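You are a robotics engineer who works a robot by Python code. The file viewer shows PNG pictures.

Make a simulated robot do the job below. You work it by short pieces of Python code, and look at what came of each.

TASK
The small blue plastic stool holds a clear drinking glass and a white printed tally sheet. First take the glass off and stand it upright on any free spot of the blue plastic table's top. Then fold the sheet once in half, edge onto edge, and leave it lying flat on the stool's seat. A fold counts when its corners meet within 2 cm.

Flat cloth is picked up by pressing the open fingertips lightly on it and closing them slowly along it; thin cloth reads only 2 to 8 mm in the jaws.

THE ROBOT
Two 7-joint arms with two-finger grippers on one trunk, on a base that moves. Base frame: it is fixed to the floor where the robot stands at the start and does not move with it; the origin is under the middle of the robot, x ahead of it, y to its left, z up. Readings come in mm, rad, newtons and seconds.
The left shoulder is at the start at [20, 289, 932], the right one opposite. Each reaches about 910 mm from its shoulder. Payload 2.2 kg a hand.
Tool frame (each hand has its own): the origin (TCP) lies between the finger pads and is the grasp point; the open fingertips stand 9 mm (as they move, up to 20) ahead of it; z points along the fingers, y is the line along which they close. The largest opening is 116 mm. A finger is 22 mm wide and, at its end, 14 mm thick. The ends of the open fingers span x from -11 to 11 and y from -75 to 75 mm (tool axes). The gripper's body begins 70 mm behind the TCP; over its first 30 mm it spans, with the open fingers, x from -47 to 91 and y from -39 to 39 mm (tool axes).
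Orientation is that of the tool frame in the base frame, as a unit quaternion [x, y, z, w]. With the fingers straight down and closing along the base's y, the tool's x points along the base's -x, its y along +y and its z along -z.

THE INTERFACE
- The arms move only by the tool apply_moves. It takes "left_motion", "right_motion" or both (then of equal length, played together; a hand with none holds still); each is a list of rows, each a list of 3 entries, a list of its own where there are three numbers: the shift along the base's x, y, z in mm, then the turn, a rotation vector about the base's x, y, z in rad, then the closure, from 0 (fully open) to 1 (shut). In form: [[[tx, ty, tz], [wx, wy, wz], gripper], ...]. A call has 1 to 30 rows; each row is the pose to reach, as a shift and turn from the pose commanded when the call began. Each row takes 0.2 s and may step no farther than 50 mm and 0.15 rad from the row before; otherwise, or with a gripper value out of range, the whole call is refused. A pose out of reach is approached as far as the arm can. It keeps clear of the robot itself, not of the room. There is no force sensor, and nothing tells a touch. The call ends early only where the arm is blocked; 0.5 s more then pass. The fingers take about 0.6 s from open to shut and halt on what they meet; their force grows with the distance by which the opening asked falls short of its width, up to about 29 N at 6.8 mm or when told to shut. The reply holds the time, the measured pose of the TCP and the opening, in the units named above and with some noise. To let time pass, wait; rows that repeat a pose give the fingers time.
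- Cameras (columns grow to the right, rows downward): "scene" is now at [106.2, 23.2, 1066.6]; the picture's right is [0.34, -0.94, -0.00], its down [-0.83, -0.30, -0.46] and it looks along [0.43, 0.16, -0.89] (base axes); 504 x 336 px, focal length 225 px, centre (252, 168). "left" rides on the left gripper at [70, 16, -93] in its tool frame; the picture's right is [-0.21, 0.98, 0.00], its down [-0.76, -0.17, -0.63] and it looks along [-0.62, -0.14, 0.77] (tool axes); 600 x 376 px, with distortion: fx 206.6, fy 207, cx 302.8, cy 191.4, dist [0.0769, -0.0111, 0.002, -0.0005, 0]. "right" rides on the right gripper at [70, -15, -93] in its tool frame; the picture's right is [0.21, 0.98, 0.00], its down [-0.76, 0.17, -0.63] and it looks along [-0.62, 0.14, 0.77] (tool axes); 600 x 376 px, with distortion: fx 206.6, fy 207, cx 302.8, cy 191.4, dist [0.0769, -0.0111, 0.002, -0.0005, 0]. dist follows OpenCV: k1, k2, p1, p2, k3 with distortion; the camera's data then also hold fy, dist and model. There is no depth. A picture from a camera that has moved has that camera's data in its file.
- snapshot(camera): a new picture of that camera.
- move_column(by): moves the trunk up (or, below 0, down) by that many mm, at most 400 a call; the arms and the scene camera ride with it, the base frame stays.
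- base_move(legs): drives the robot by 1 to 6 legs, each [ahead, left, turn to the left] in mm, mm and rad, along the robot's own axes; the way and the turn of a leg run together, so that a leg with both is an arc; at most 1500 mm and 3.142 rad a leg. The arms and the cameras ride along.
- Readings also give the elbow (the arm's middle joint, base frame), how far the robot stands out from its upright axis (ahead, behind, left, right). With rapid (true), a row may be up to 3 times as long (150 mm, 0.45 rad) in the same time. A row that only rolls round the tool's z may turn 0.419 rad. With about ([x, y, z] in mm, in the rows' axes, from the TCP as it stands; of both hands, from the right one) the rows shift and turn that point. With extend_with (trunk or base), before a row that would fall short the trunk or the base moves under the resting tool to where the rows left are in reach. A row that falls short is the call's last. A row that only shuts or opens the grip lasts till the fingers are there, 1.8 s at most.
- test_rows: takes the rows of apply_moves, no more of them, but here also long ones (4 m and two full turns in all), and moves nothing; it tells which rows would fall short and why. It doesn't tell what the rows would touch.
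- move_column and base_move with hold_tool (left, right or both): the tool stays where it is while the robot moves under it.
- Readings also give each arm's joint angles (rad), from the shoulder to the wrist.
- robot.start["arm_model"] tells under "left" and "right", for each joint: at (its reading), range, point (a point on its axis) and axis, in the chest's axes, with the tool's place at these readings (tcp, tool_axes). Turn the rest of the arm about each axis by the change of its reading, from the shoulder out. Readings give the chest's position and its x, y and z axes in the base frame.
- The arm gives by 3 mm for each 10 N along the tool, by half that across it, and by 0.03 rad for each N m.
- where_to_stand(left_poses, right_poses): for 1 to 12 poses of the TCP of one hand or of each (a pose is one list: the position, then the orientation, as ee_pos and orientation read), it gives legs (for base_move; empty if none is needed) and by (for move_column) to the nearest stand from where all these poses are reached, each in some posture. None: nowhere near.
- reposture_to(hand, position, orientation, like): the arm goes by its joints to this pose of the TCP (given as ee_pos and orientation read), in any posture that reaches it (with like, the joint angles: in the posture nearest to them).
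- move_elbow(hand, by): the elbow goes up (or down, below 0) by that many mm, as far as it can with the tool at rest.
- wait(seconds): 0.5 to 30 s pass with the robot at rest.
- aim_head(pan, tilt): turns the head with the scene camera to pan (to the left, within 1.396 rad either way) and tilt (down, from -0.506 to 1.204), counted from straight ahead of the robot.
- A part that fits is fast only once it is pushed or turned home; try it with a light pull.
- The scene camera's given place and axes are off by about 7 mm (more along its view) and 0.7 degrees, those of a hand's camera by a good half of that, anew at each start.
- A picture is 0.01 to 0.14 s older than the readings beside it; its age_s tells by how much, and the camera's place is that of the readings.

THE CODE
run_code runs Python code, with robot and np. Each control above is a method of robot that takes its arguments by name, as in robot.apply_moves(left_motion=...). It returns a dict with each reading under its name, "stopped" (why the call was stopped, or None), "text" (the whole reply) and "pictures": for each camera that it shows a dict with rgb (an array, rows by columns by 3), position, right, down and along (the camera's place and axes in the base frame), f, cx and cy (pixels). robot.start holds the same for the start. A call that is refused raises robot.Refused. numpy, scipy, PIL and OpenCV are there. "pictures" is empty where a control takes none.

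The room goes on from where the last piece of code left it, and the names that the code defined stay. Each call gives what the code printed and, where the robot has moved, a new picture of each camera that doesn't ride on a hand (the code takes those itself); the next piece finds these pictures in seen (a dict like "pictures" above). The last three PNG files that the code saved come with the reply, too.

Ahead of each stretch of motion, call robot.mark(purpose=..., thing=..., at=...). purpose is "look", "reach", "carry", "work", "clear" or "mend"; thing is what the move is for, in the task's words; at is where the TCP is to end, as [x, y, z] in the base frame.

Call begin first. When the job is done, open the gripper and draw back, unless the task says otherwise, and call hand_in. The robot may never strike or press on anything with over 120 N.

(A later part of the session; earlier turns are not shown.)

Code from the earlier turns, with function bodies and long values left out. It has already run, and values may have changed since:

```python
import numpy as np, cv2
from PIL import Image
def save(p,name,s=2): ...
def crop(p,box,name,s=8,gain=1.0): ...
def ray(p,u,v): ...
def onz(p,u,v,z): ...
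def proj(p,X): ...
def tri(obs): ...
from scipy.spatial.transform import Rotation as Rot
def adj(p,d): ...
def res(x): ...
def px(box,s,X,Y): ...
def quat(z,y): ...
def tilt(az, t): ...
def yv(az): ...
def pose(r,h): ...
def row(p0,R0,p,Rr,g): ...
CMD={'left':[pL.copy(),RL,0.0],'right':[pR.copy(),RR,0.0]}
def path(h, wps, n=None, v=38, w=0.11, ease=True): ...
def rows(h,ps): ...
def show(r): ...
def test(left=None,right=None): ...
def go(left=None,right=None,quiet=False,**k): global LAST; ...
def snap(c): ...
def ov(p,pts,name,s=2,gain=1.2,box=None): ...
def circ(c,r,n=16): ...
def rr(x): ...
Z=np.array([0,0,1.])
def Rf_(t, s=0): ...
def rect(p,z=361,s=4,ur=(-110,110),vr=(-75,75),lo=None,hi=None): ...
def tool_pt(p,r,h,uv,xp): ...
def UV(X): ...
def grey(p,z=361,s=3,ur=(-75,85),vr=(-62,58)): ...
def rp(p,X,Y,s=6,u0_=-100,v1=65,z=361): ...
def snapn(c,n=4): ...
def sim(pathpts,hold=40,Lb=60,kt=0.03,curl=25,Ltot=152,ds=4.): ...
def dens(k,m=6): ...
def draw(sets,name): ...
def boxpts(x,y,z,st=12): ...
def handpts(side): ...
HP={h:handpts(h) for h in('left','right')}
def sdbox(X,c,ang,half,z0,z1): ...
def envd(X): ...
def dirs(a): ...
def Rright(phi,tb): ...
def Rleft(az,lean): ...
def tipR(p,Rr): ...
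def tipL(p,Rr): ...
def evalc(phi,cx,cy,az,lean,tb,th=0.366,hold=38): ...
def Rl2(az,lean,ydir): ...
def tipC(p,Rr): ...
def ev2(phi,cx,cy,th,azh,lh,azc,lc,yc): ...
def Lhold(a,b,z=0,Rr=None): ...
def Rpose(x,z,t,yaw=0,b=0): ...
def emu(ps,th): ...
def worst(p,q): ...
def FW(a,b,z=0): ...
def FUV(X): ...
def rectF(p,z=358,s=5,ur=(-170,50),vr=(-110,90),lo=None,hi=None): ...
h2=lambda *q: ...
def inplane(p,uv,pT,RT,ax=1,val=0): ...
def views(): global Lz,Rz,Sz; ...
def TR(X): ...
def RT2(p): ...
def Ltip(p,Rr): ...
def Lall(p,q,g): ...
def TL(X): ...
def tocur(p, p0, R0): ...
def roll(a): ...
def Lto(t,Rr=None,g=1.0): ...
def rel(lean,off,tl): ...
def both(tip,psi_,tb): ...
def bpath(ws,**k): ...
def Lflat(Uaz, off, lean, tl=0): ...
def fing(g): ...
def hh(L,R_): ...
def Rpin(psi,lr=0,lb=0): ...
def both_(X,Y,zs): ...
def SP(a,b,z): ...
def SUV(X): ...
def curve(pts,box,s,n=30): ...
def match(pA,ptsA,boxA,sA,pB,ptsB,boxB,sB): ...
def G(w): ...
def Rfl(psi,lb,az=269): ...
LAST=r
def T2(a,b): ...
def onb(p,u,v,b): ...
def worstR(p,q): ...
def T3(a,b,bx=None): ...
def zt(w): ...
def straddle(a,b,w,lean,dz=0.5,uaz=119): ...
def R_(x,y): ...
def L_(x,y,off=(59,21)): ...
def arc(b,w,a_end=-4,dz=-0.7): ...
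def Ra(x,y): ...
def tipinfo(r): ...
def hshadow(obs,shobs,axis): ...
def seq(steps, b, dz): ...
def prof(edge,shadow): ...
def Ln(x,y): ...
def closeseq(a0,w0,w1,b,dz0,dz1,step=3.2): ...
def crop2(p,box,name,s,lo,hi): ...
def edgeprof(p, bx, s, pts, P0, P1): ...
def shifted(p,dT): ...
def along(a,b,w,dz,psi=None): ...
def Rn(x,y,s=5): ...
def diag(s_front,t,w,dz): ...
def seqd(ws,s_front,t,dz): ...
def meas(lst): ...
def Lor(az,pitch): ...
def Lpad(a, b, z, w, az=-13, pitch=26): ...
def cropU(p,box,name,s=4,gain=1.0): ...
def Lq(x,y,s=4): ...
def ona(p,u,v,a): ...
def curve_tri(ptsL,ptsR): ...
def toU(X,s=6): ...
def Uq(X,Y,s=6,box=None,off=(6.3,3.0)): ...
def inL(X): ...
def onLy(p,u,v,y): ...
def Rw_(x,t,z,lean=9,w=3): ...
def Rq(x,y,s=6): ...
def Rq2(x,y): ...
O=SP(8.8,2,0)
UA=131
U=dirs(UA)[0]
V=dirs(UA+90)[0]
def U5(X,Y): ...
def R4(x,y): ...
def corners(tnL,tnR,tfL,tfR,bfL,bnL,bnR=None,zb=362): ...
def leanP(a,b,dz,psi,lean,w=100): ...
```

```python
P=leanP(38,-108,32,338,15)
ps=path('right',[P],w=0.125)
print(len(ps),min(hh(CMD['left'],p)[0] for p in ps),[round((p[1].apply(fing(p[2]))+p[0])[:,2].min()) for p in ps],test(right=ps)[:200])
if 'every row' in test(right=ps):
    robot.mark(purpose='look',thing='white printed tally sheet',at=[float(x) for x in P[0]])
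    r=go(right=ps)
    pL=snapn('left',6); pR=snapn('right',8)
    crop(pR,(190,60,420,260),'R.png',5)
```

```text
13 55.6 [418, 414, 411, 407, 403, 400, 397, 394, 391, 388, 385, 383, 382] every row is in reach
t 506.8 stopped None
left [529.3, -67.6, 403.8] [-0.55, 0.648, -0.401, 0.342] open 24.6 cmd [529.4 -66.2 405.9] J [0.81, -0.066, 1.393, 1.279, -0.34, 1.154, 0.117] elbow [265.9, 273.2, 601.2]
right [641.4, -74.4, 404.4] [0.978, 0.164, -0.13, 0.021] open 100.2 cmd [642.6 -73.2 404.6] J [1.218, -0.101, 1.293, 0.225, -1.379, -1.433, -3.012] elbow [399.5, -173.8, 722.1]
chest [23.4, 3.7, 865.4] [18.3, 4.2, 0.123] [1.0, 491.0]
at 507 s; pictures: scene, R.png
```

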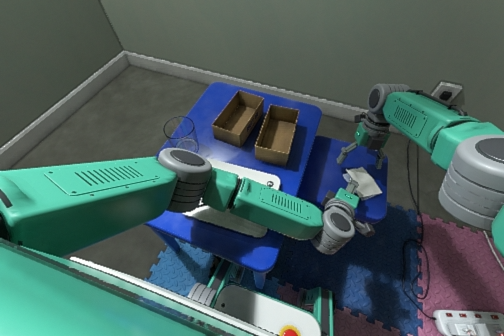

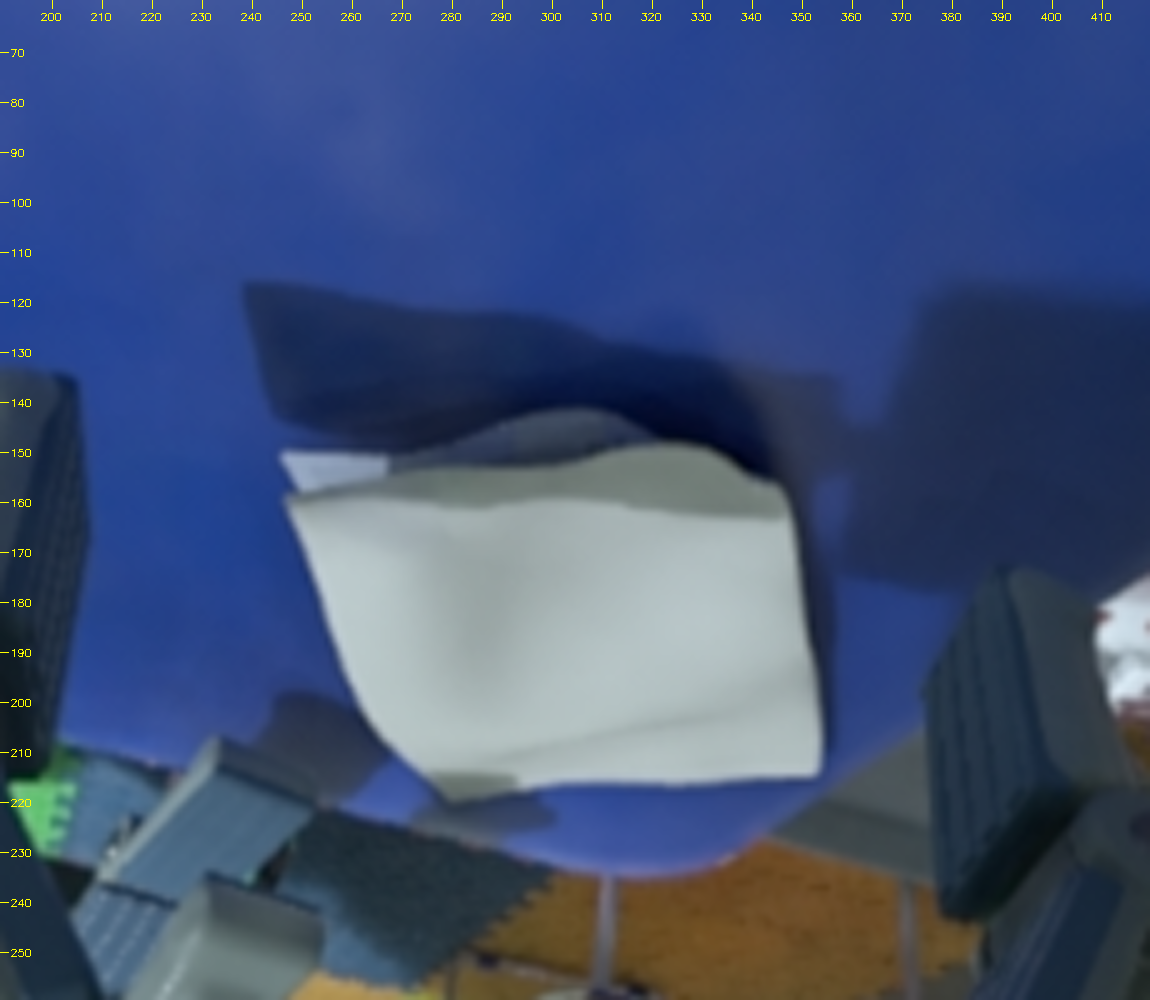

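```python
bF=(230,120,370,230)
crop2(pR,bF,'R.png',8,20,230); cropU(pL,(260,80,350,180),'L.png',10)
bx5=(190,60,420,260)
def R5(x,y): return (pR,)+px(bx5,5,x,y)
bf,e=tri([Uq(113,497),R5(279,452)]); print('bottom far',SUV(bf),e)
tf,e=tri([Uq(90,362),R5(287,499)]); print('top far',SUV(tf),e,np.linalg.norm(tf-bf))
def ctri(ptsL,ptsR,fL,fR):
    R=np.array(ptsR,float); t=np.linspace(0,len(R)-1,300); RR=np.c_[np.interp(t,range(len(R)),R[:,0]),np.interp(t,range(len(R)),R[:,1])]
    out=[]
    for q in ptsL:
        res=[tri([fL(*q),fR(*r_)]) for r_ in RR]; i=int(np.argmin([e[0] for X,e in res])); out.append((SUV(res[i][0]).tolist(),res[i][1][0]))
    return out
print(ctri([(160,460),(195,430),(245,395)],[(279,452),(410,455),(480,430),(560,408),(600,410),(660,443)],Uq,R5))
print(ctri([(200,322),(255,314),(300,297),(355,283),(385,255),(410,233)],[(287,499),(400,470),(560,463),(650,443),(700,445),(745,475),(785,490)],Uq,R5))
for q in[(410,455),(480,430),(560,408),(600,410),(660,443)]: print('bottom',q,[SUV(onb(*R5(*q),b)).tolist() for b in(-98,-101)])
for q in[(400,470),(560,463),(650,443),(700,445),(745,475),(785,490)]: print('top',q,[SUV(onb(*R5(*q),b)).tolist() for b in(-100,-103)])
```

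```text
bottom far [ 82.4 -99.  362.5] [1.6, 1.6]
top far [  73.1 -107.8  381.9] [1.5, 1.5] 23.218311738797837
[([71.0, -98.5, 363.6], 0.0), ([63.2, -98.8, 365.0], 0.0), ([51.0, -102.1, 364.7], 0.0)]
[([50.8, -107.5, 378.2], 0.1), ([42.4, -104.6, 375.6], 0.0), ([33.7, -104.3, 374.3], 0.0), ([24.2, -102.6, 372.2], 0.0), ([18.3, -100.9, 374.4], 0.0), ([13.9, -98.8, 376.3], 0.0)]
bottom (410, 455) [[63.8, -98.0, 364.2], [62.3, -101.0, 367.6]]
bottom (480, 430) [[53.6, -98.0, 360.2], [52.5, -101.0, 363.7]]
bottom (560, 408) [[41.9, -98.0, 357.0], [41.1, -101.0, 360.6]]
bottom (600, 410) [[35.9, -98.0, 358.3], [35.3, -101.0, 361.9]]
bottom (660, 443) [[27.1, -98.0, 366.5], [26.8, -101.0, 369.8]]
top (400, 470) [[63.8, -100.0, 369.4], [62.4, -103.0, 372.7]]
top (560, 463) [[40.6, -100.0, 370.8], [39.9, -103.0, 374.1]]
top (650, 443) [[28.2, -100.0, 368.5], [27.9, -103.0, 371.8]]
top (700, 445) [[21.5, -100.0, 369.8], [21.3, -103.0, 373.1]]
top (745, 475) [[15.8, -100.0, 376.2], [15.8, -103.0, 379.3]]
top (785, 490) [[10.9, -100.0, 379.6], [11.1, -103.0, 382.5]]
at 507 s; pictures: R.png, L.png
```

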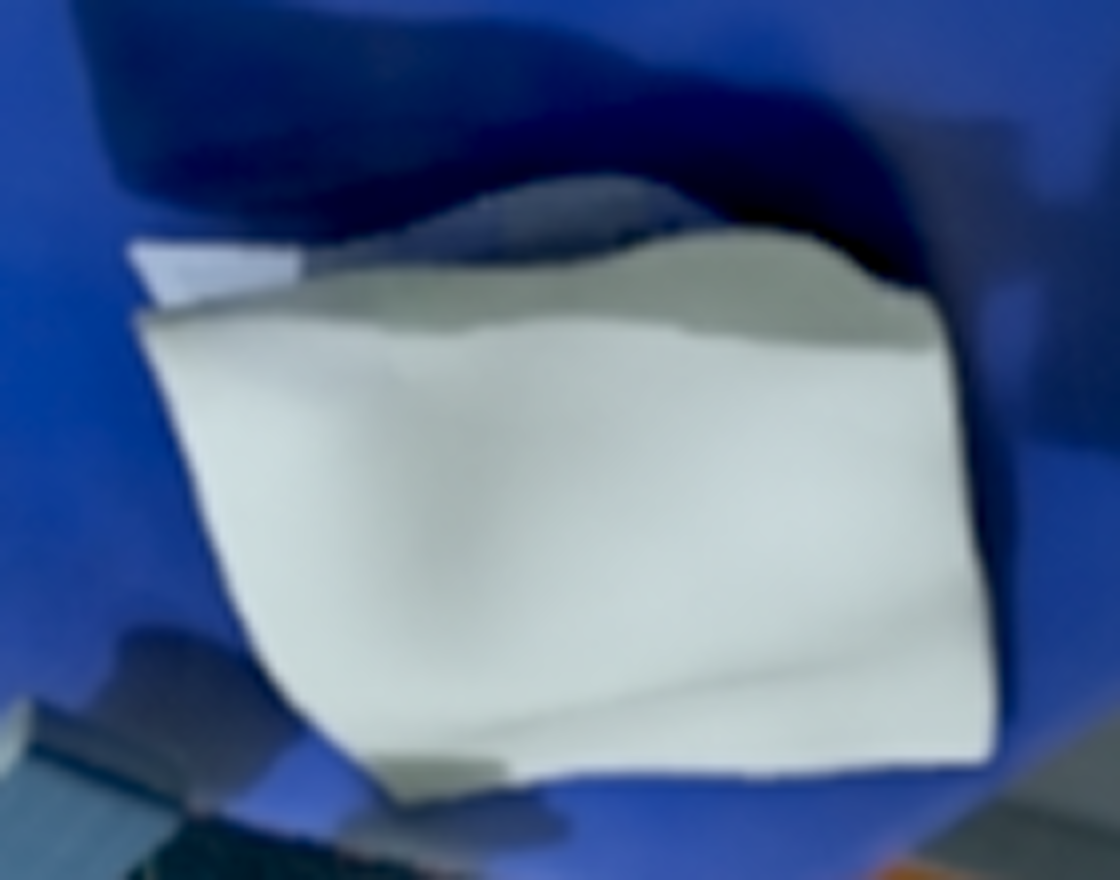

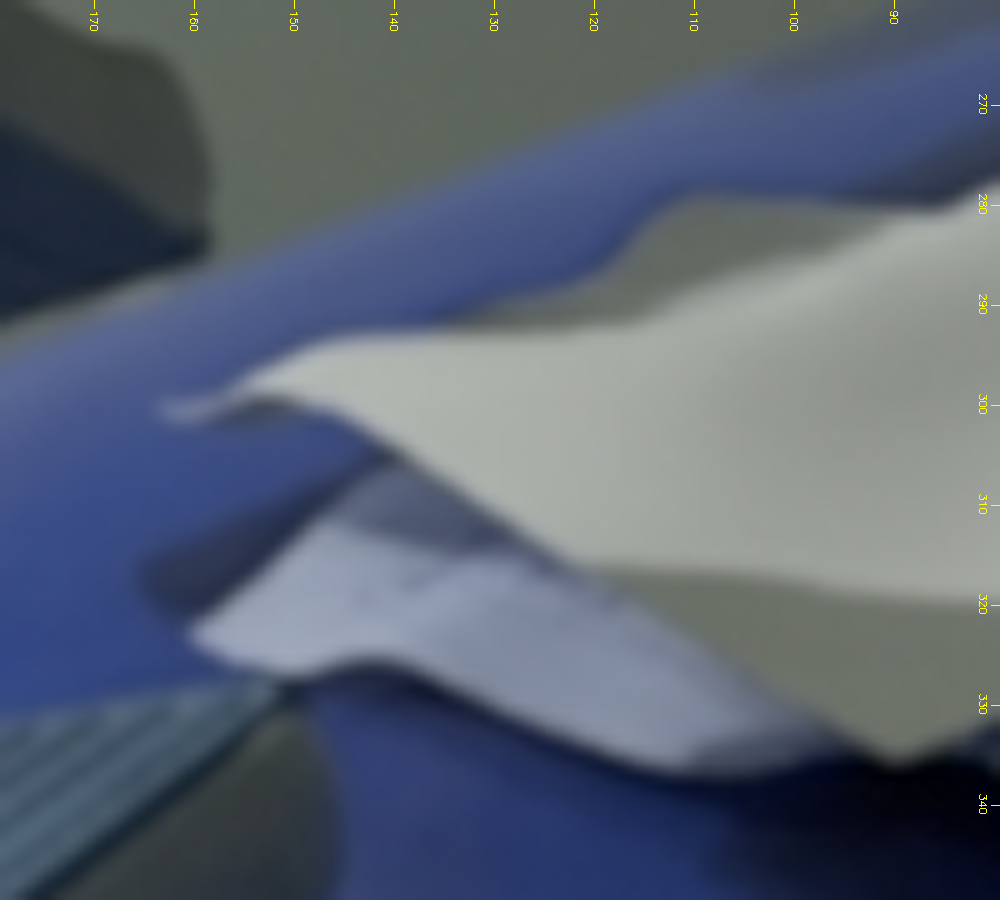

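```python
from scipy.interpolate import RBFInterpolator
bd=np.array([[73,-107.5,382],[51,-106,378.2],[42.4,-104.6,375.6],[33.7,-104.3,374.3],[24.2,-102.6,372.2],[14,-99,376.3],
[75.6,-85.4,384],[75,-71.8,387.7],[76.1,-57.5,387.5],[77.1,-44.4,383.7],[77.9,-31.4,380.2],[78.6,-20.9,377.2],[79.5,-6.1,372],
[64.9,-7.1,368.9],[52.9,-7.6,367.4],[41.5,-6.7,367.7],[29.7,-6.3,367.9],[17.8,-6.1,367.3],[5,-5,366],[5,-28,365],[5,-52,370],[5,-78,365],[30,-75,370],[35,-55,374]])
zf=RBFInterpolator(bd[:,:2],bd[:,2],kernel='thin_plate_spline')
def projp(p,X):
    D=X-np.array(p['position']); c=np.c_[D@np.array(p['right']),D@np.array(p['down']),D@np.array(p['along'])]
    K=np.array([[206.6,0,302.8],[0,207,191.4],[0,0,1]]); uv,_=cv2.projectPoints(c.reshape(-1,1,3),np.zeros(3),np.zeros(3),K,np.array([0.0769,-0.0111,0.002,-0.0005,0])); return uv.reshape(-1,2)
def ortho(p,name,lo,hi,s=8):
    aa,bb=np.meshgrid(np.arange(-5,90,1/s),np.arange(-115,8,1/s),indexing='ij')
    ac,bc=np.meshgrid(np.arange(-5,91,2.),np.arange(-115,9,2.),indexing='ij')
    zz=zf(np.c_[ac.ravel(),bc.ravel()]).reshape(ac.shape)
    X=O+ac.reshape(-1,1)*U+bc.reshape(-1,1)*V+zz.reshape(-1,1)*Z
    uv=projp(p,X).reshape(ac.shape+(2,)).astype(np.float32)
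    from scipy.ndimage import map_coordinates as mc
    u=mc(uv[...,0],[(aa+5)/2,(bb+115)/2],order=1,mode='nearest'); v=mc(uv[...,1],[(aa+5)/2,(bb+115)/2],order=1,mode='nearest')
    g=cv2.remap(np.asarray(p['rgb'],np.float32).mean(2),u.astype(np.float32),v.astype(np.float32),cv2.INTER_CUBIC)
    im=cv2.applyColorMap((np.clip((g-lo)/(hi-lo),0,1)*255).astype(np.uint8),cv2.COLORMAP_TURBO)[...,::-1].copy()
    for a in range(0,90,10): cv2.line(im,(0,int((a+5)*s)),(im.shape[1],int((a+5)*s)),(255,255,255),1); cv2.putText(im,str(a),(2,int((a+5)*s)-2),0,0.45,(255,255,255),1)
    for b in range(-110,8,10): cv2.line(im,(int((b+115)*s),0),(int((b+115)*s),im.shape[0]),(255,255,255),1); cv2.putText(im,str(b),(int((b+115)*s)+2,12),0,0.45,(255,255,255),1)
    Image.fromarray(im).save(name); return g
g=ortho(pR,'R.png',140,200); print(np.percentile(g[200:600,200:700],[1,50,99]))
g=ortho(pL,'L.png',125,175); print(np.percentile(g[200:600,200:700],[1,50,99]))
```

```text
[139.63931778 168.49536896 180.9011702 ]
[ 62.02873611 118.86906433 153.26311142]
at 507 s; pictures: R.png, L.png
```

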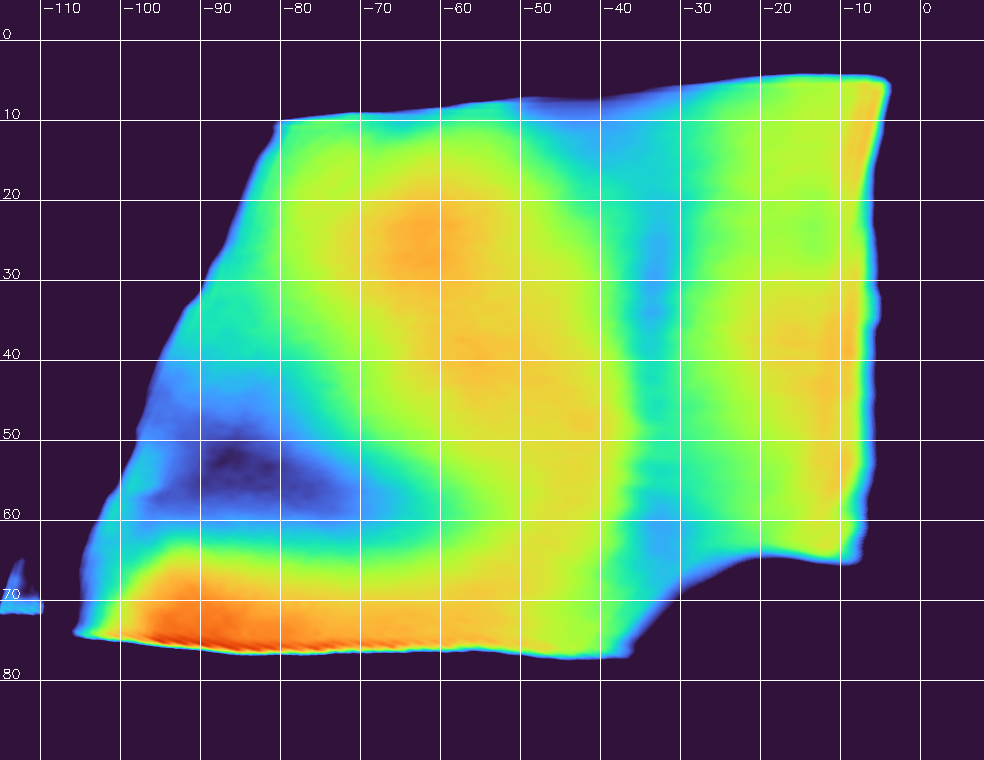

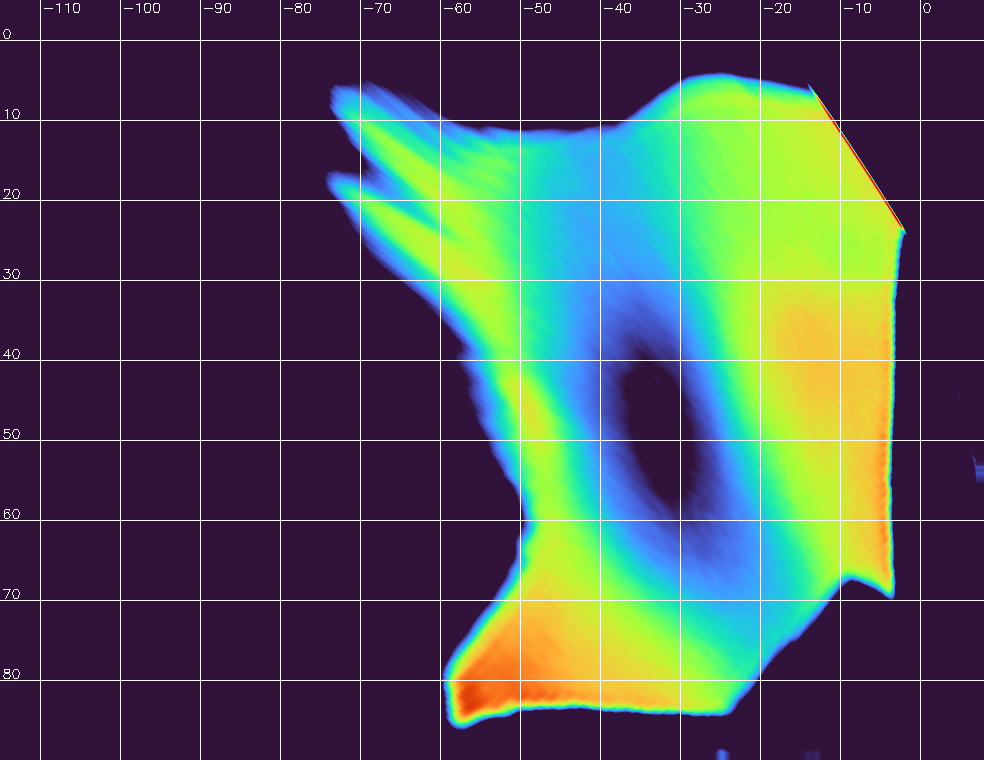

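```python
PS3=UA+345; dd=np.array([np.cos(np.radians(15)),-np.sin(np.radians(15))]); IN=np.array([26.5,-76.0])
def gat(w,dz,IN=IN,dd=dd,psi=PS3):
    c=IN+dd*w/2; return along(c[0],c[1],w,dz,psi=psi)
w1=gat(38,38); w2=gat(38,26); w3=gat(38,-0.2)
print('closing axis in a,b',[round(float(w3[1].apply([0,1,0])@e),2) for e in(U,V)])
ps=path('right',[w1],n=5)
ps=[(p+Z*dzz,q,g) for (p,q,g),dzz in zip(ps,(4,7,7,4,0))]
ps=[(p,q,G(w)) for (p,q,g),w in zip(ps,(90,62,38,38,38))]+[gat(38,dz) for dz in(30,22,14,7,2.5,-0.2)]
for p in ps: print(SUV(p[0]),round((p[1].apply(fing(p[2]))+p[0])[:,2].min()),hh(CMD['left'],p)[0])
print(test(right=ps)[:300])
```

```text
closing axis in a,b [-0.97, 0.26]
[  38.8 -104.8  410.3] 388 59.8
[ 40.4 -98.4 416.5] 395 51.1
[ 42.4 -90.5 420.5] 399 42.6
[ 44.  -84.1 420.7] 400 35.4
[ 44.9 -80.9 418.3] 398 31.2
[ 44.9 -80.9 410.3] 390 28.6
[ 44.9 -80.9 402.3] 382 28.2
[ 44.9 -80.9 394.3] 374 28.3
[ 44.9 -80.9 387.3] 367 28.3
[ 44.9 -80.9 382.8] 363 28.6
[ 44.9 -80.9 380.1] 360 28.2
every row is in reach
at 507 s; pictures: scene
```

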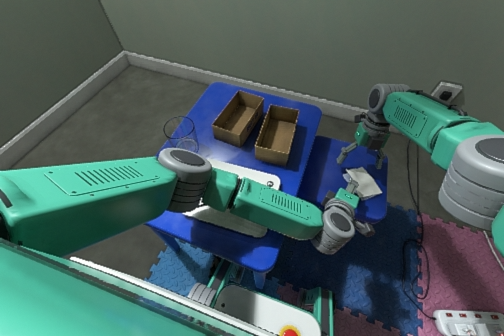

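```python
robot.mark(purpose='work',thing='white printed tally sheet',at=[float(x) for x in ps[-1][0]])
r=go(right=ps)
pL=snapn('left',4); pR=snapn('right',4)
bx=(220,0,400,190); bxr=(190,90,420,300)
cropU(pL,bx,'L.png',5); crop(pR,bxr,'R.png',5)
```

```text
t 509.1 stopped None
left [529.2, -67.6, 403.9] [-0.55, 0.648, -0.401, 0.342] open 24.6 cmd [529.4 -66.2 405.9] J [0.81, -0.065, 1.393, 1.285, -0.339, 1.157, 0.115] elbow [266.7, 269.7, 599.8]
right [616.4, -85.1, 382.1] [0.975, 0.223, -0.004, -0.003] open 39.0 cmd [617.7 -85.8 380.1] J [1.267, 0.293, 1.271, 1.065, -1.649, -1.096, -2.632] elbow [417.9, -312.3, 739.0]
chest [23.0, 3.1, 863.2] [18.3, 4.2, 0.123] [1.0, 491.0]
at 509 s; pictures: scene, L.png, R.png
```

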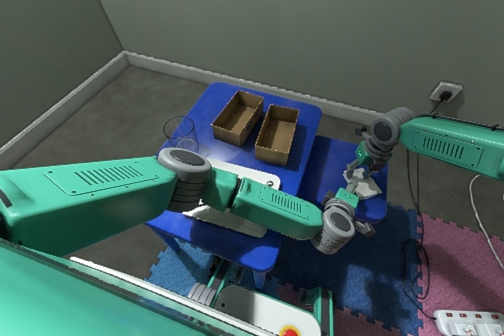

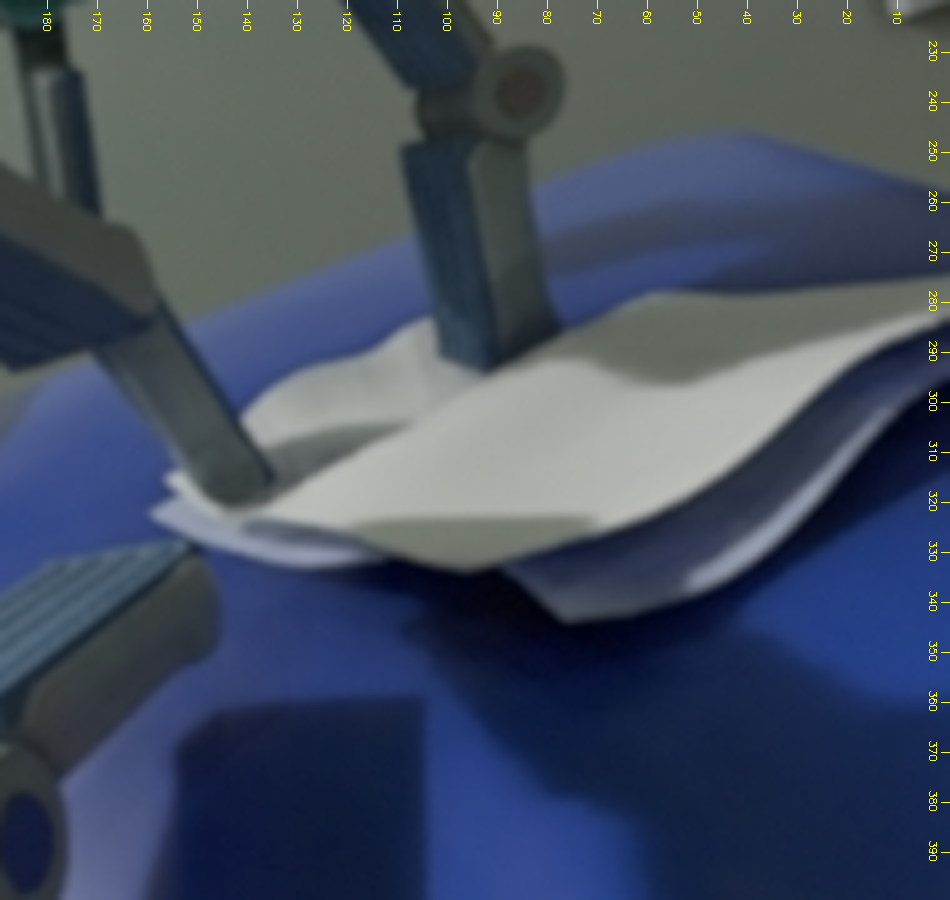

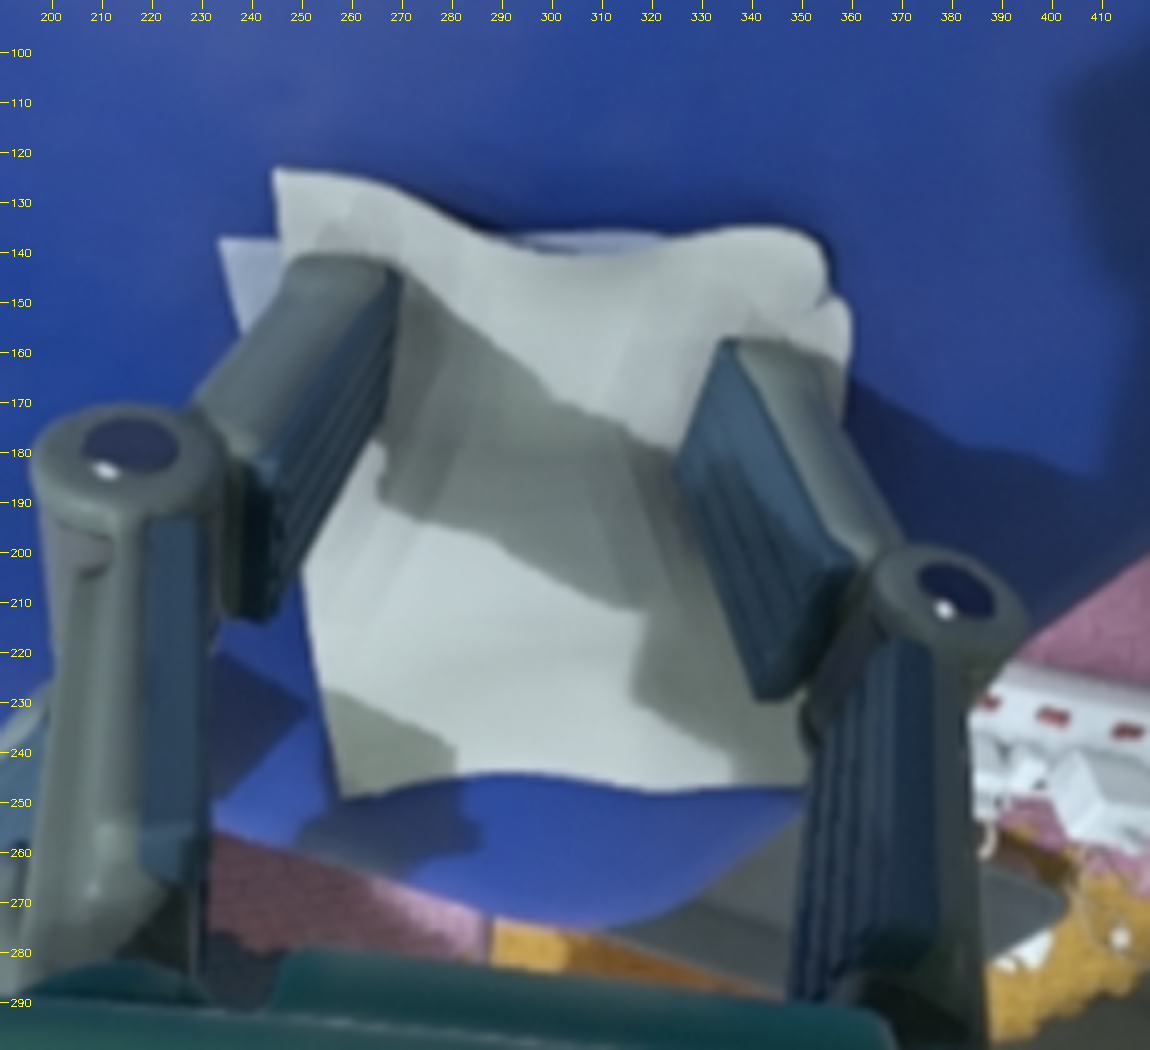

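```python
ps=[gat(w,-0.2) for w in(34.8,33.5,33.5)]
ps=[(p,q,G(33.5)) for p,q,g in ps]
r=go(right=ps[:2])
pL=snapn('left',4); pR=snapn('right',4)
cropU(pL,bx,'L.png',5); crop(pR,bxr,'R.png',5)
```

```text
t 510.1 stopped None
left [529.1, -67.7, 403.7] [-0.55, 0.648, -0.401, 0.342] open 24.6 cmd [529.4 -66.2 405.9] J [0.81, -0.065, 1.393, 1.283, -0.337, 1.155, 0.115] elbow [266.7, 269.7, 599.8]
right [619.2, -86.5, 380.9] [0.975, 0.224, -0.003, -0.002] open 32.6 cmd [618.6 -87.8 380.1] J [1.267, 0.29, 1.271, 1.056, -1.646, -1.096, -2.637] elbow [422.9, -310.4, 736.1]
chest [22.7, 3.2, 863.2] [18.3, 4.2, 0.123] [1.0, 491.0]
at 510 s; pictures: scene, L.png, R.png
```

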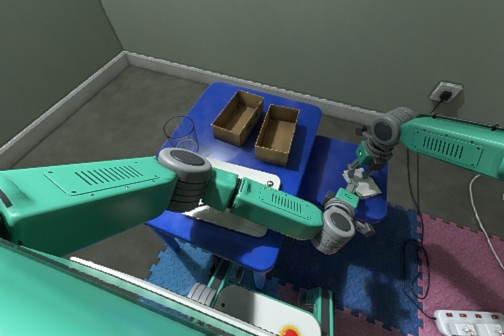

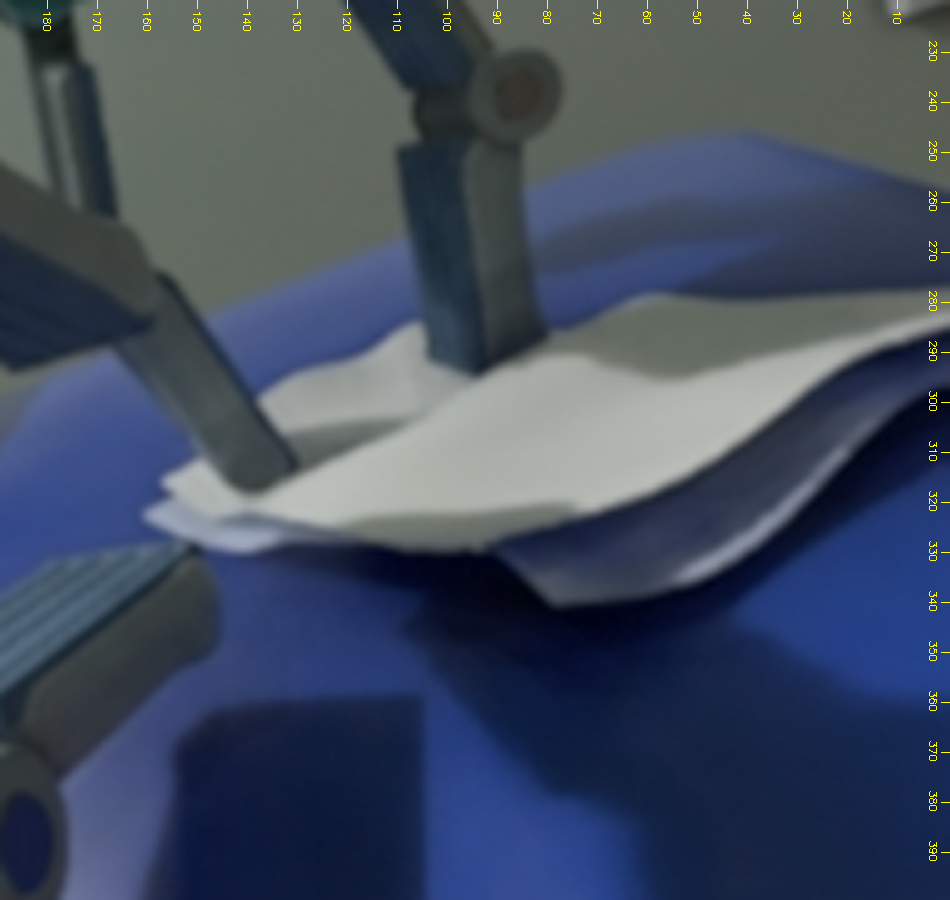

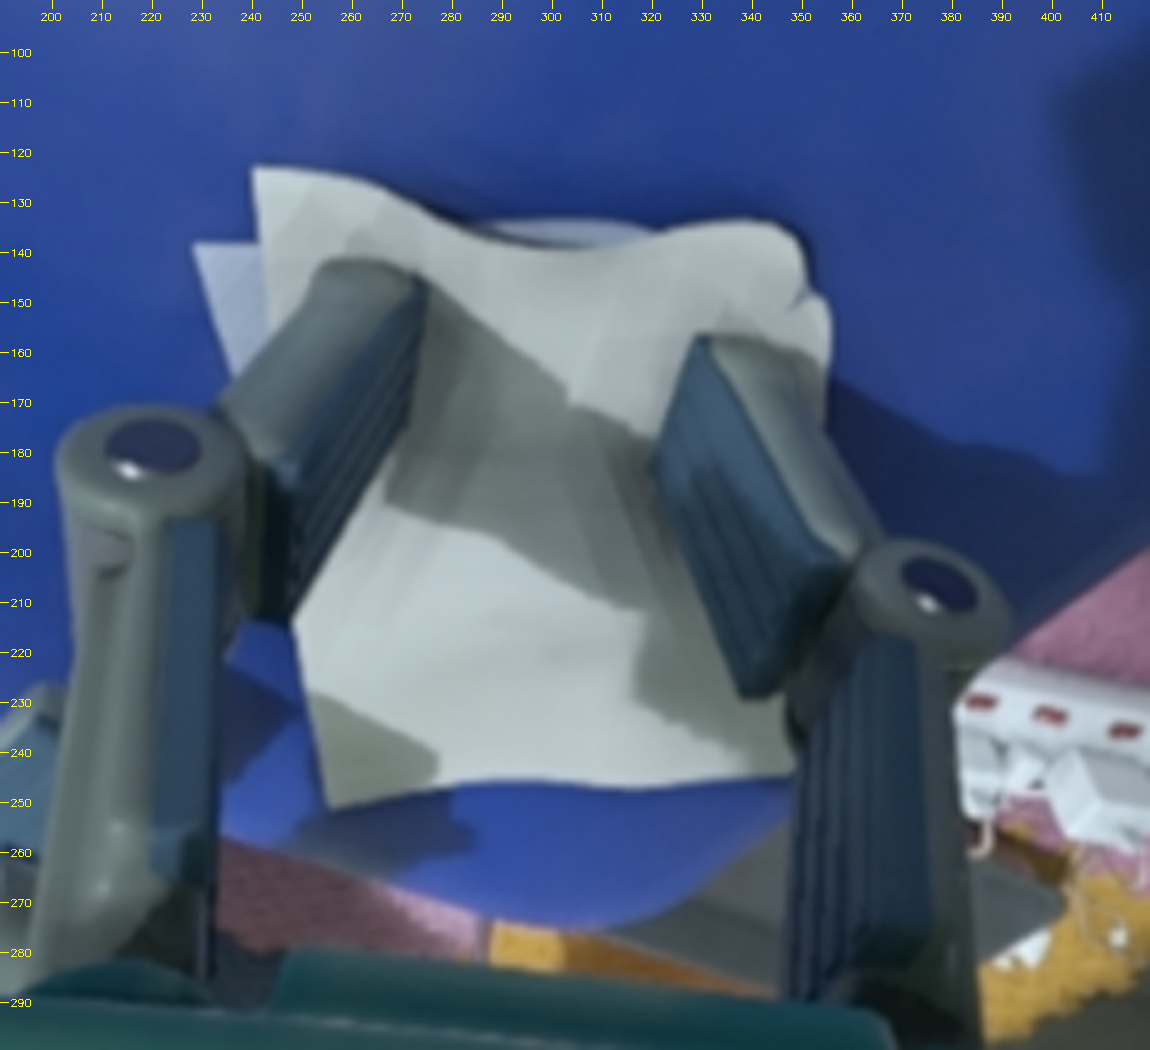

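```python
Dd=dd[0]*U+dd[1]*V
def gat2(w,dz,th=1.4,wg=None):
    p,q,g=gat(w,dz); tip=p+q.apply([0,0,zt(w)]); q2=Rot.from_rotvec(np.cross(Z,Dd)*np.radians(th))*q
    return (tip-q2.apply([0,0,zt(w)]),q2,G(wg or w))
ps=[gat2(33.5,-0.7,0.8),gat2(33.5,-1.0),gat2(33.5,-1.0),gat2(31,-1.0,wg=29),gat2(29,-1.0)]
r=go(right=ps)
pL=snapn('left',4); pR=snapn('right',4)
cropU(pL,bx,'L.png',5); crop(pR,bxr,'R.png',5)
```

```text
t 511.6 stopped None
left [529.1, -67.5, 403.8] [-0.55, 0.648, -0.401, 0.342] open 24.6 cmd [529.4 -66.2 405.9] J [0.81, -0.066, 1.393, 1.283, -0.337, 1.155, 0.115] elbow [266.7, 269.7, 599.8]
right [619.9, -88.3, 380.9] [0.974, 0.225, 0.001, 0.006] open 27.1 cmd [619.4 -89.4 379.3] J [1.272, 0.29, 1.258, 1.063, -1.658, -1.093, -2.623] elbow [421.3, -312.1, 736.6]
chest [22.5, 3.4, 863.2] [18.3, 4.2, 0.123] [1.0, 491.0]
at 512 s; pictures: scene, L.png, R.png
```

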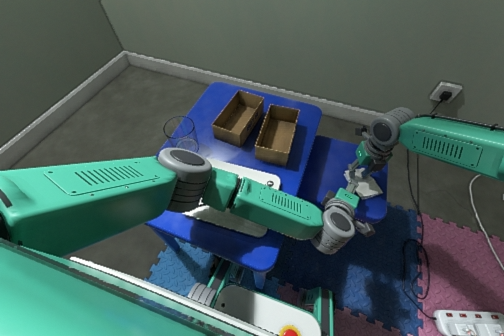

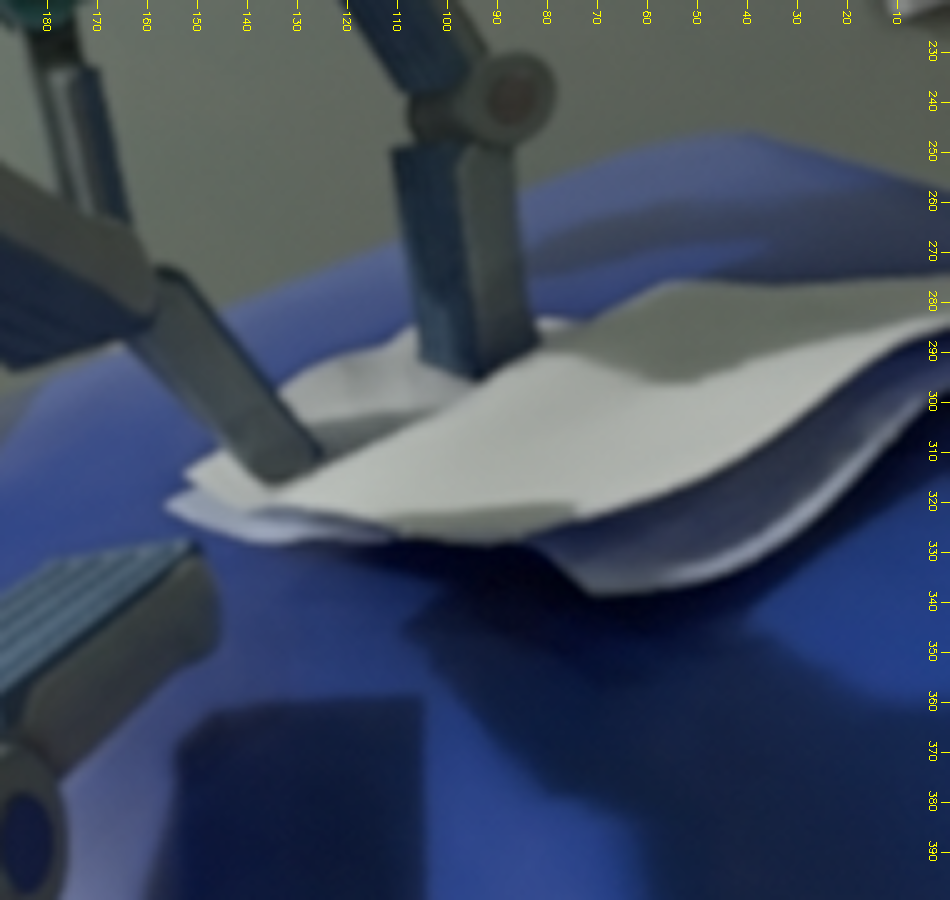

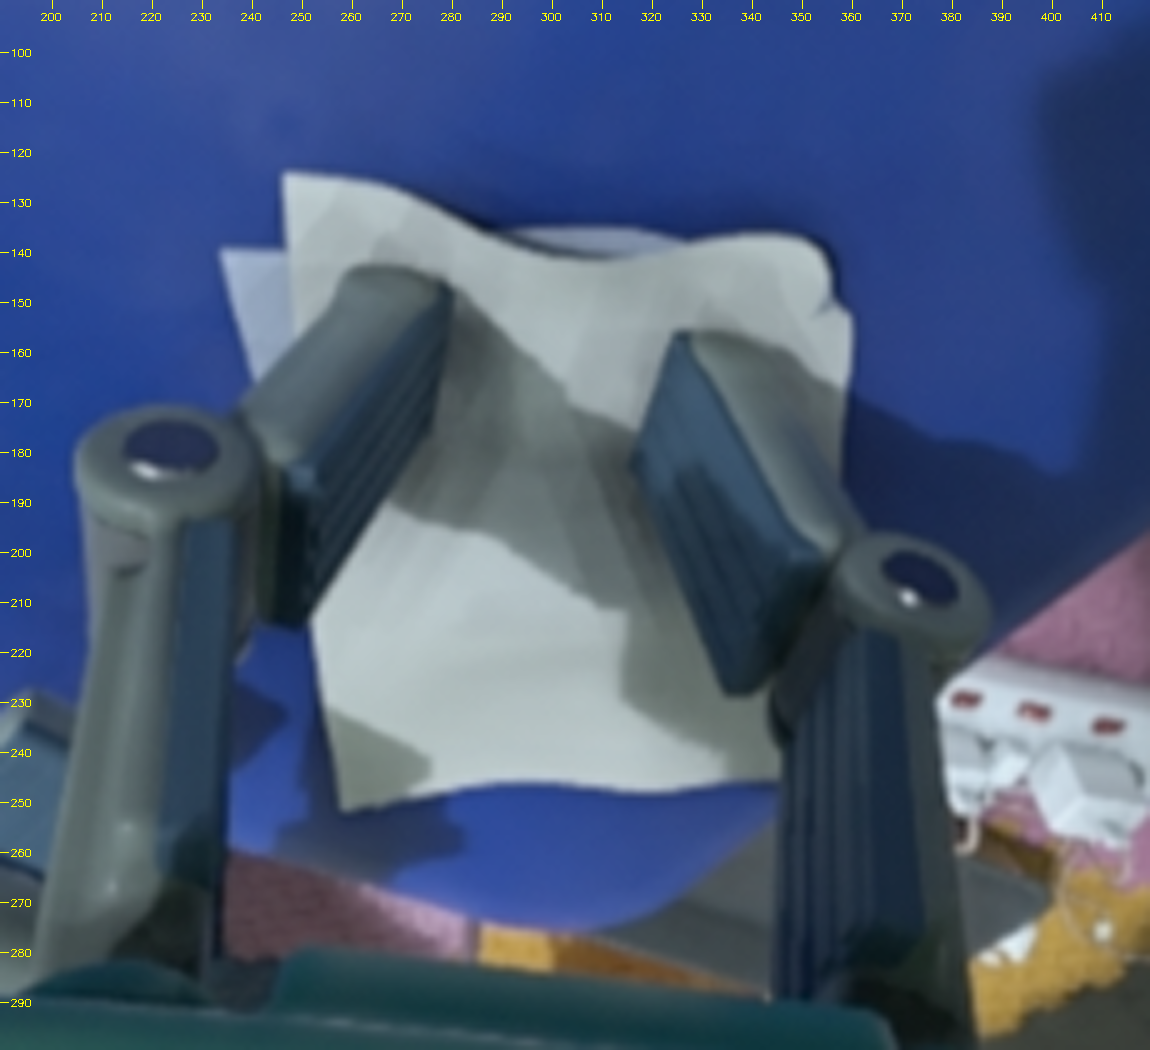

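```python
IN2=IN-6*dd
def gat3(w,dz,th=0.7,wg=None,IN_=None):
    p,q,g=gat(w,dz,IN=IN2 if IN_ is None else IN_); tip=p+q.apply([0,0,zt(w)]); q2=Rot.from_rotvec(np.cross(Z,Dd)*np.radians(th))*q
    return (tip-q2.apply([0,0,zt(w)]),q2,G(wg or w))
ps=[gat3(29,1.5,1.0,wg=36,IN_=IN-dd*1),gat3(33,2.5,wg=36,IN_=IN-dd*4),gat3(36,2.0),gat3(36,0.3),gat3(36,-1.4),gat3(36,-2.3)]
r=go(right=ps)
pR0=snapn('right',3)
ps=[gat3(33,-2.3,wg=31),gat3(31,-2.3)]
r=go(right=ps)
pL=snapn('left',4); pR=snapn('right',4)
crop(pR0,bxr,'R0.png',3); cropU(pL,bx,'L.png',5); crop(pR,bxr,'R.png',5)
```

```text
t 513.5 stopped None
left [529.1, -67.5, 403.7] [-0.55, 0.648, -0.401, 0.342] open 24.6 cmd [529.4 -66.2 405.9] J [0.81, -0.065, 1.393, 1.283, -0.337, 1.155, 0.115] elbow [266.7, 269.7, 599.8]
right [619.8, -92.2, 382.1] [0.974, 0.225, 0.001, 0.001] open 36.1 cmd [620.6 -91.8 378. ] J [1.272, 0.298, 1.257, 1.065, -1.648, -1.084, -2.637] elbow [418.8, -314.6, 741.6]
chest [22.9, 4.1, 863.8] [18.3, 4.2, 0.123] [1.0, 491.0]
t 514.6 stopped None
left [529.0, -67.5, 403.9] [-0.55, 0.648, -0.401, 0.342] open 24.6 cmd [529.4 -66.2 405.9] J [0.81, -0.066, 1.393, 1.283, -0.337, 1.155, 0.115] elbow [266.7, 269.7, 599.8]
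right [621.1, -90.7, 382.0] [0.974, 0.226, -0.001, 0.001] open 29.3 cmd [621.7 -94.1 378. ] J [1.272, 0.293, 1.258, 1.051, -1.639, -1.089, -2.651] elbow [421.0, -312.8, 741.9]
chest [22.8, 4.4, 863.8] [18.3, 4.2, 0.123] [1.0, 491.0]
at 515 s; pictures: scene, R0.png, L.png, R.png
```

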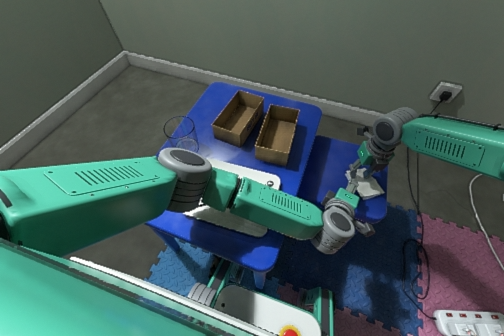

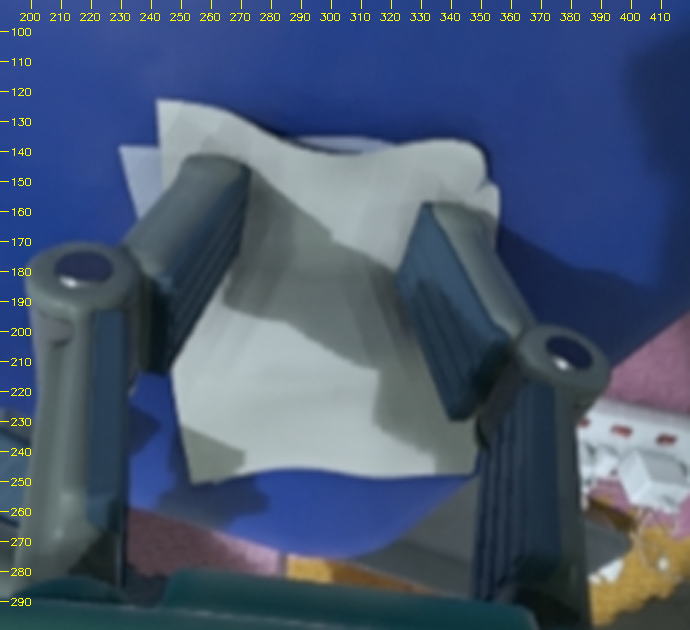

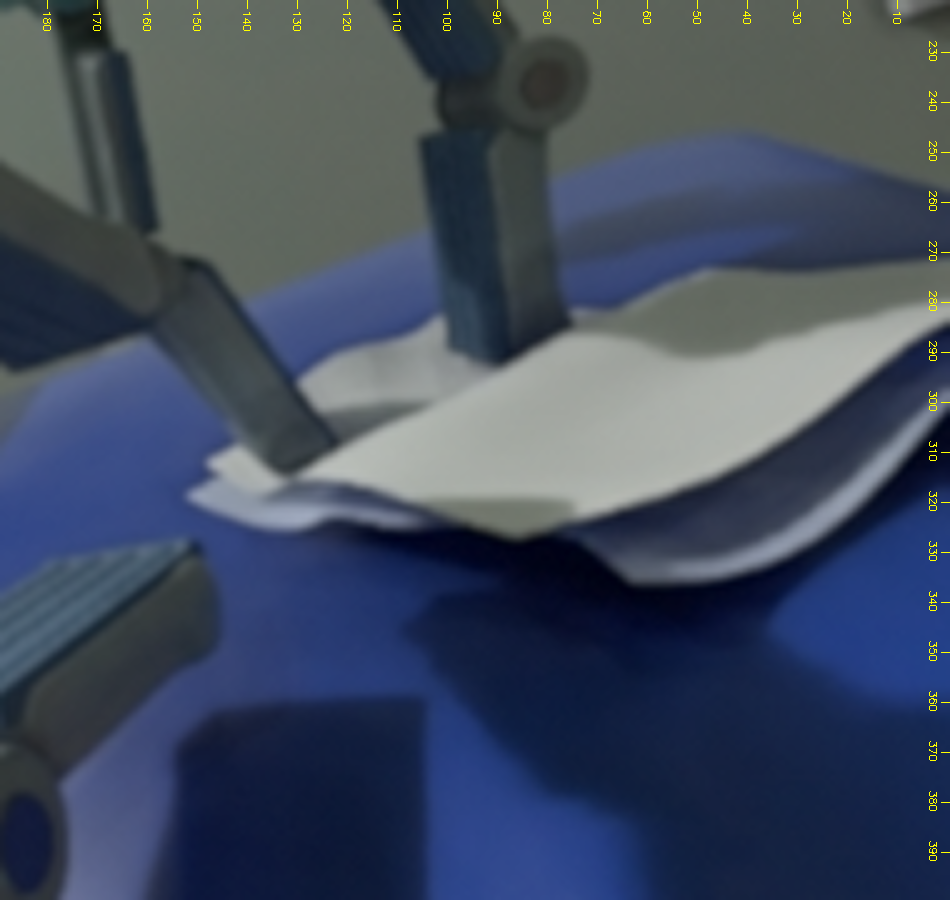

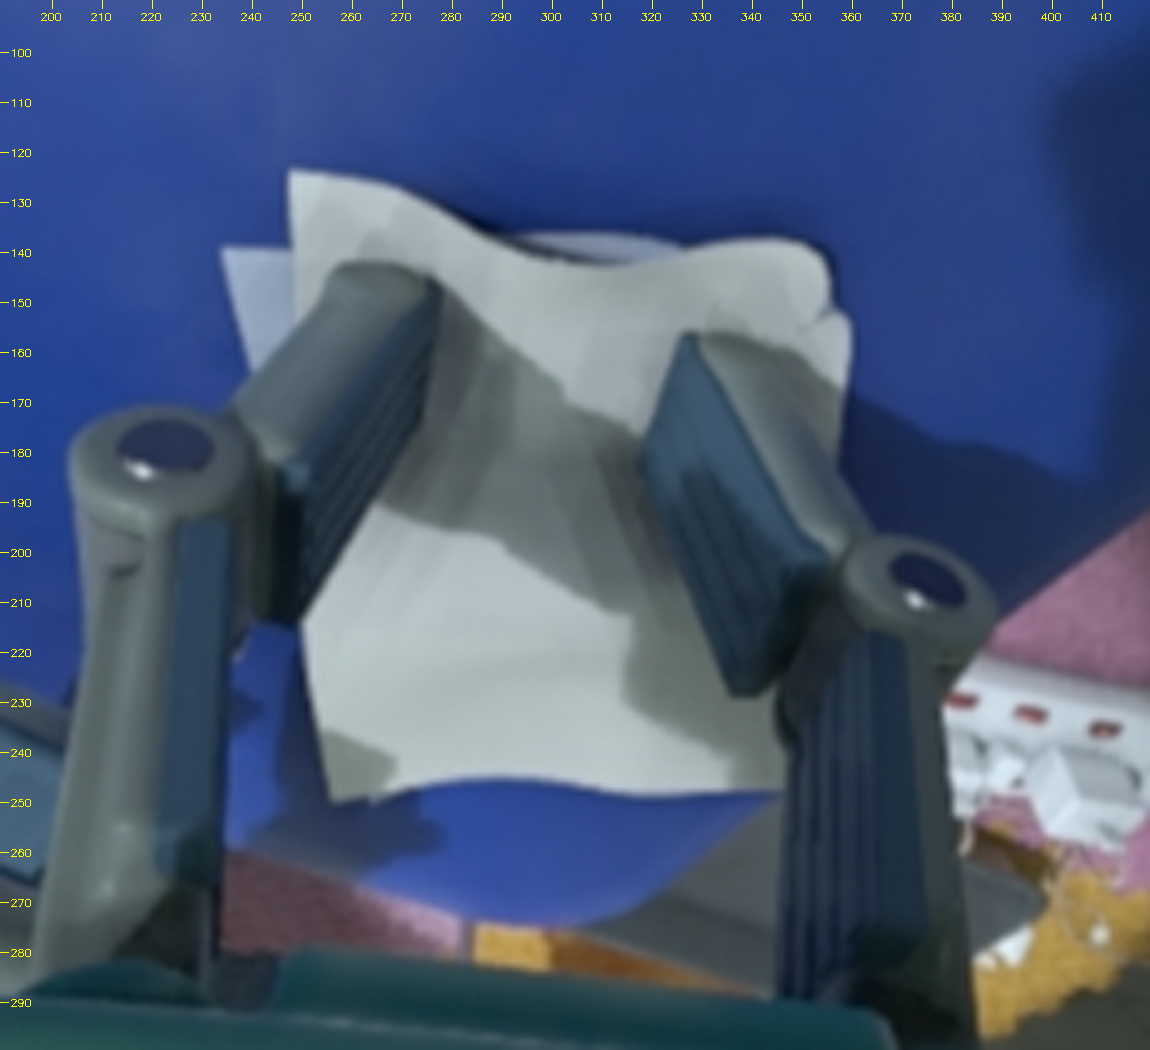

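```python
def R5b(x,y): return (pR,)+px(bxr,5,x,y)
farR=[(289,169),(380,180),(440,207),(500,243),(560,261),(610,265),(680,250),(740,239),(790,239),(822,256),(832,290)]
print(ctri([(207,464),(240,444),(298,385),(320,362),(345,348),(375,341),(400,338),(425,327),(443,316)],farR,U5,R5b))
X,e=tri([U5(186,496),R5b(221,247)]); print('bottom far',SUV(X),e)
X,e=tri([U5(207,464),R5b(289,169)]); print('top far',SUV(X),e)
X,e=tri([U5(520,541),R5b(331,802)]); print('top near',SUV(X),e)
p,q=pose(LAST,'right'); w=LAST['right_opening'] if 'right_opening' in LAST else 29.3
for sgn in(1,-1): print(SUV(p+q.apply([0,sgn*29.3/2,zt(29.3)])))
```

```text
[([61.4, -106.8, 361.5], 0.0), ([53.7, -105.1, 362.3], 0.0), ([39.6, -100.2, 368.9], 0.1), ([33.4, -99.8, 371.0], 0.0), ([26.9, -100.2, 370.8], 0.0), ([20.1, -100.3, 368.9], 0.0), ([14.9, -99.7, 367.0], 0.0), ([9.6, -98.7, 366.7], 0.0), ([6.9, -96.1, 367.8], 0.0)]
bottom far [ 73.8 -98.2 361.8] [2.0, 2.0]
top far [  63.8 -107.   362.1] [2.2, 2.2]
top near [ 76.4  -6.1 373.5] [2.0, 2.0]
[ 24.7 -76.5 361.2]
[ 53.  -84.  361.1]
at 515 s; pictures: none, as the robot has not moved
```

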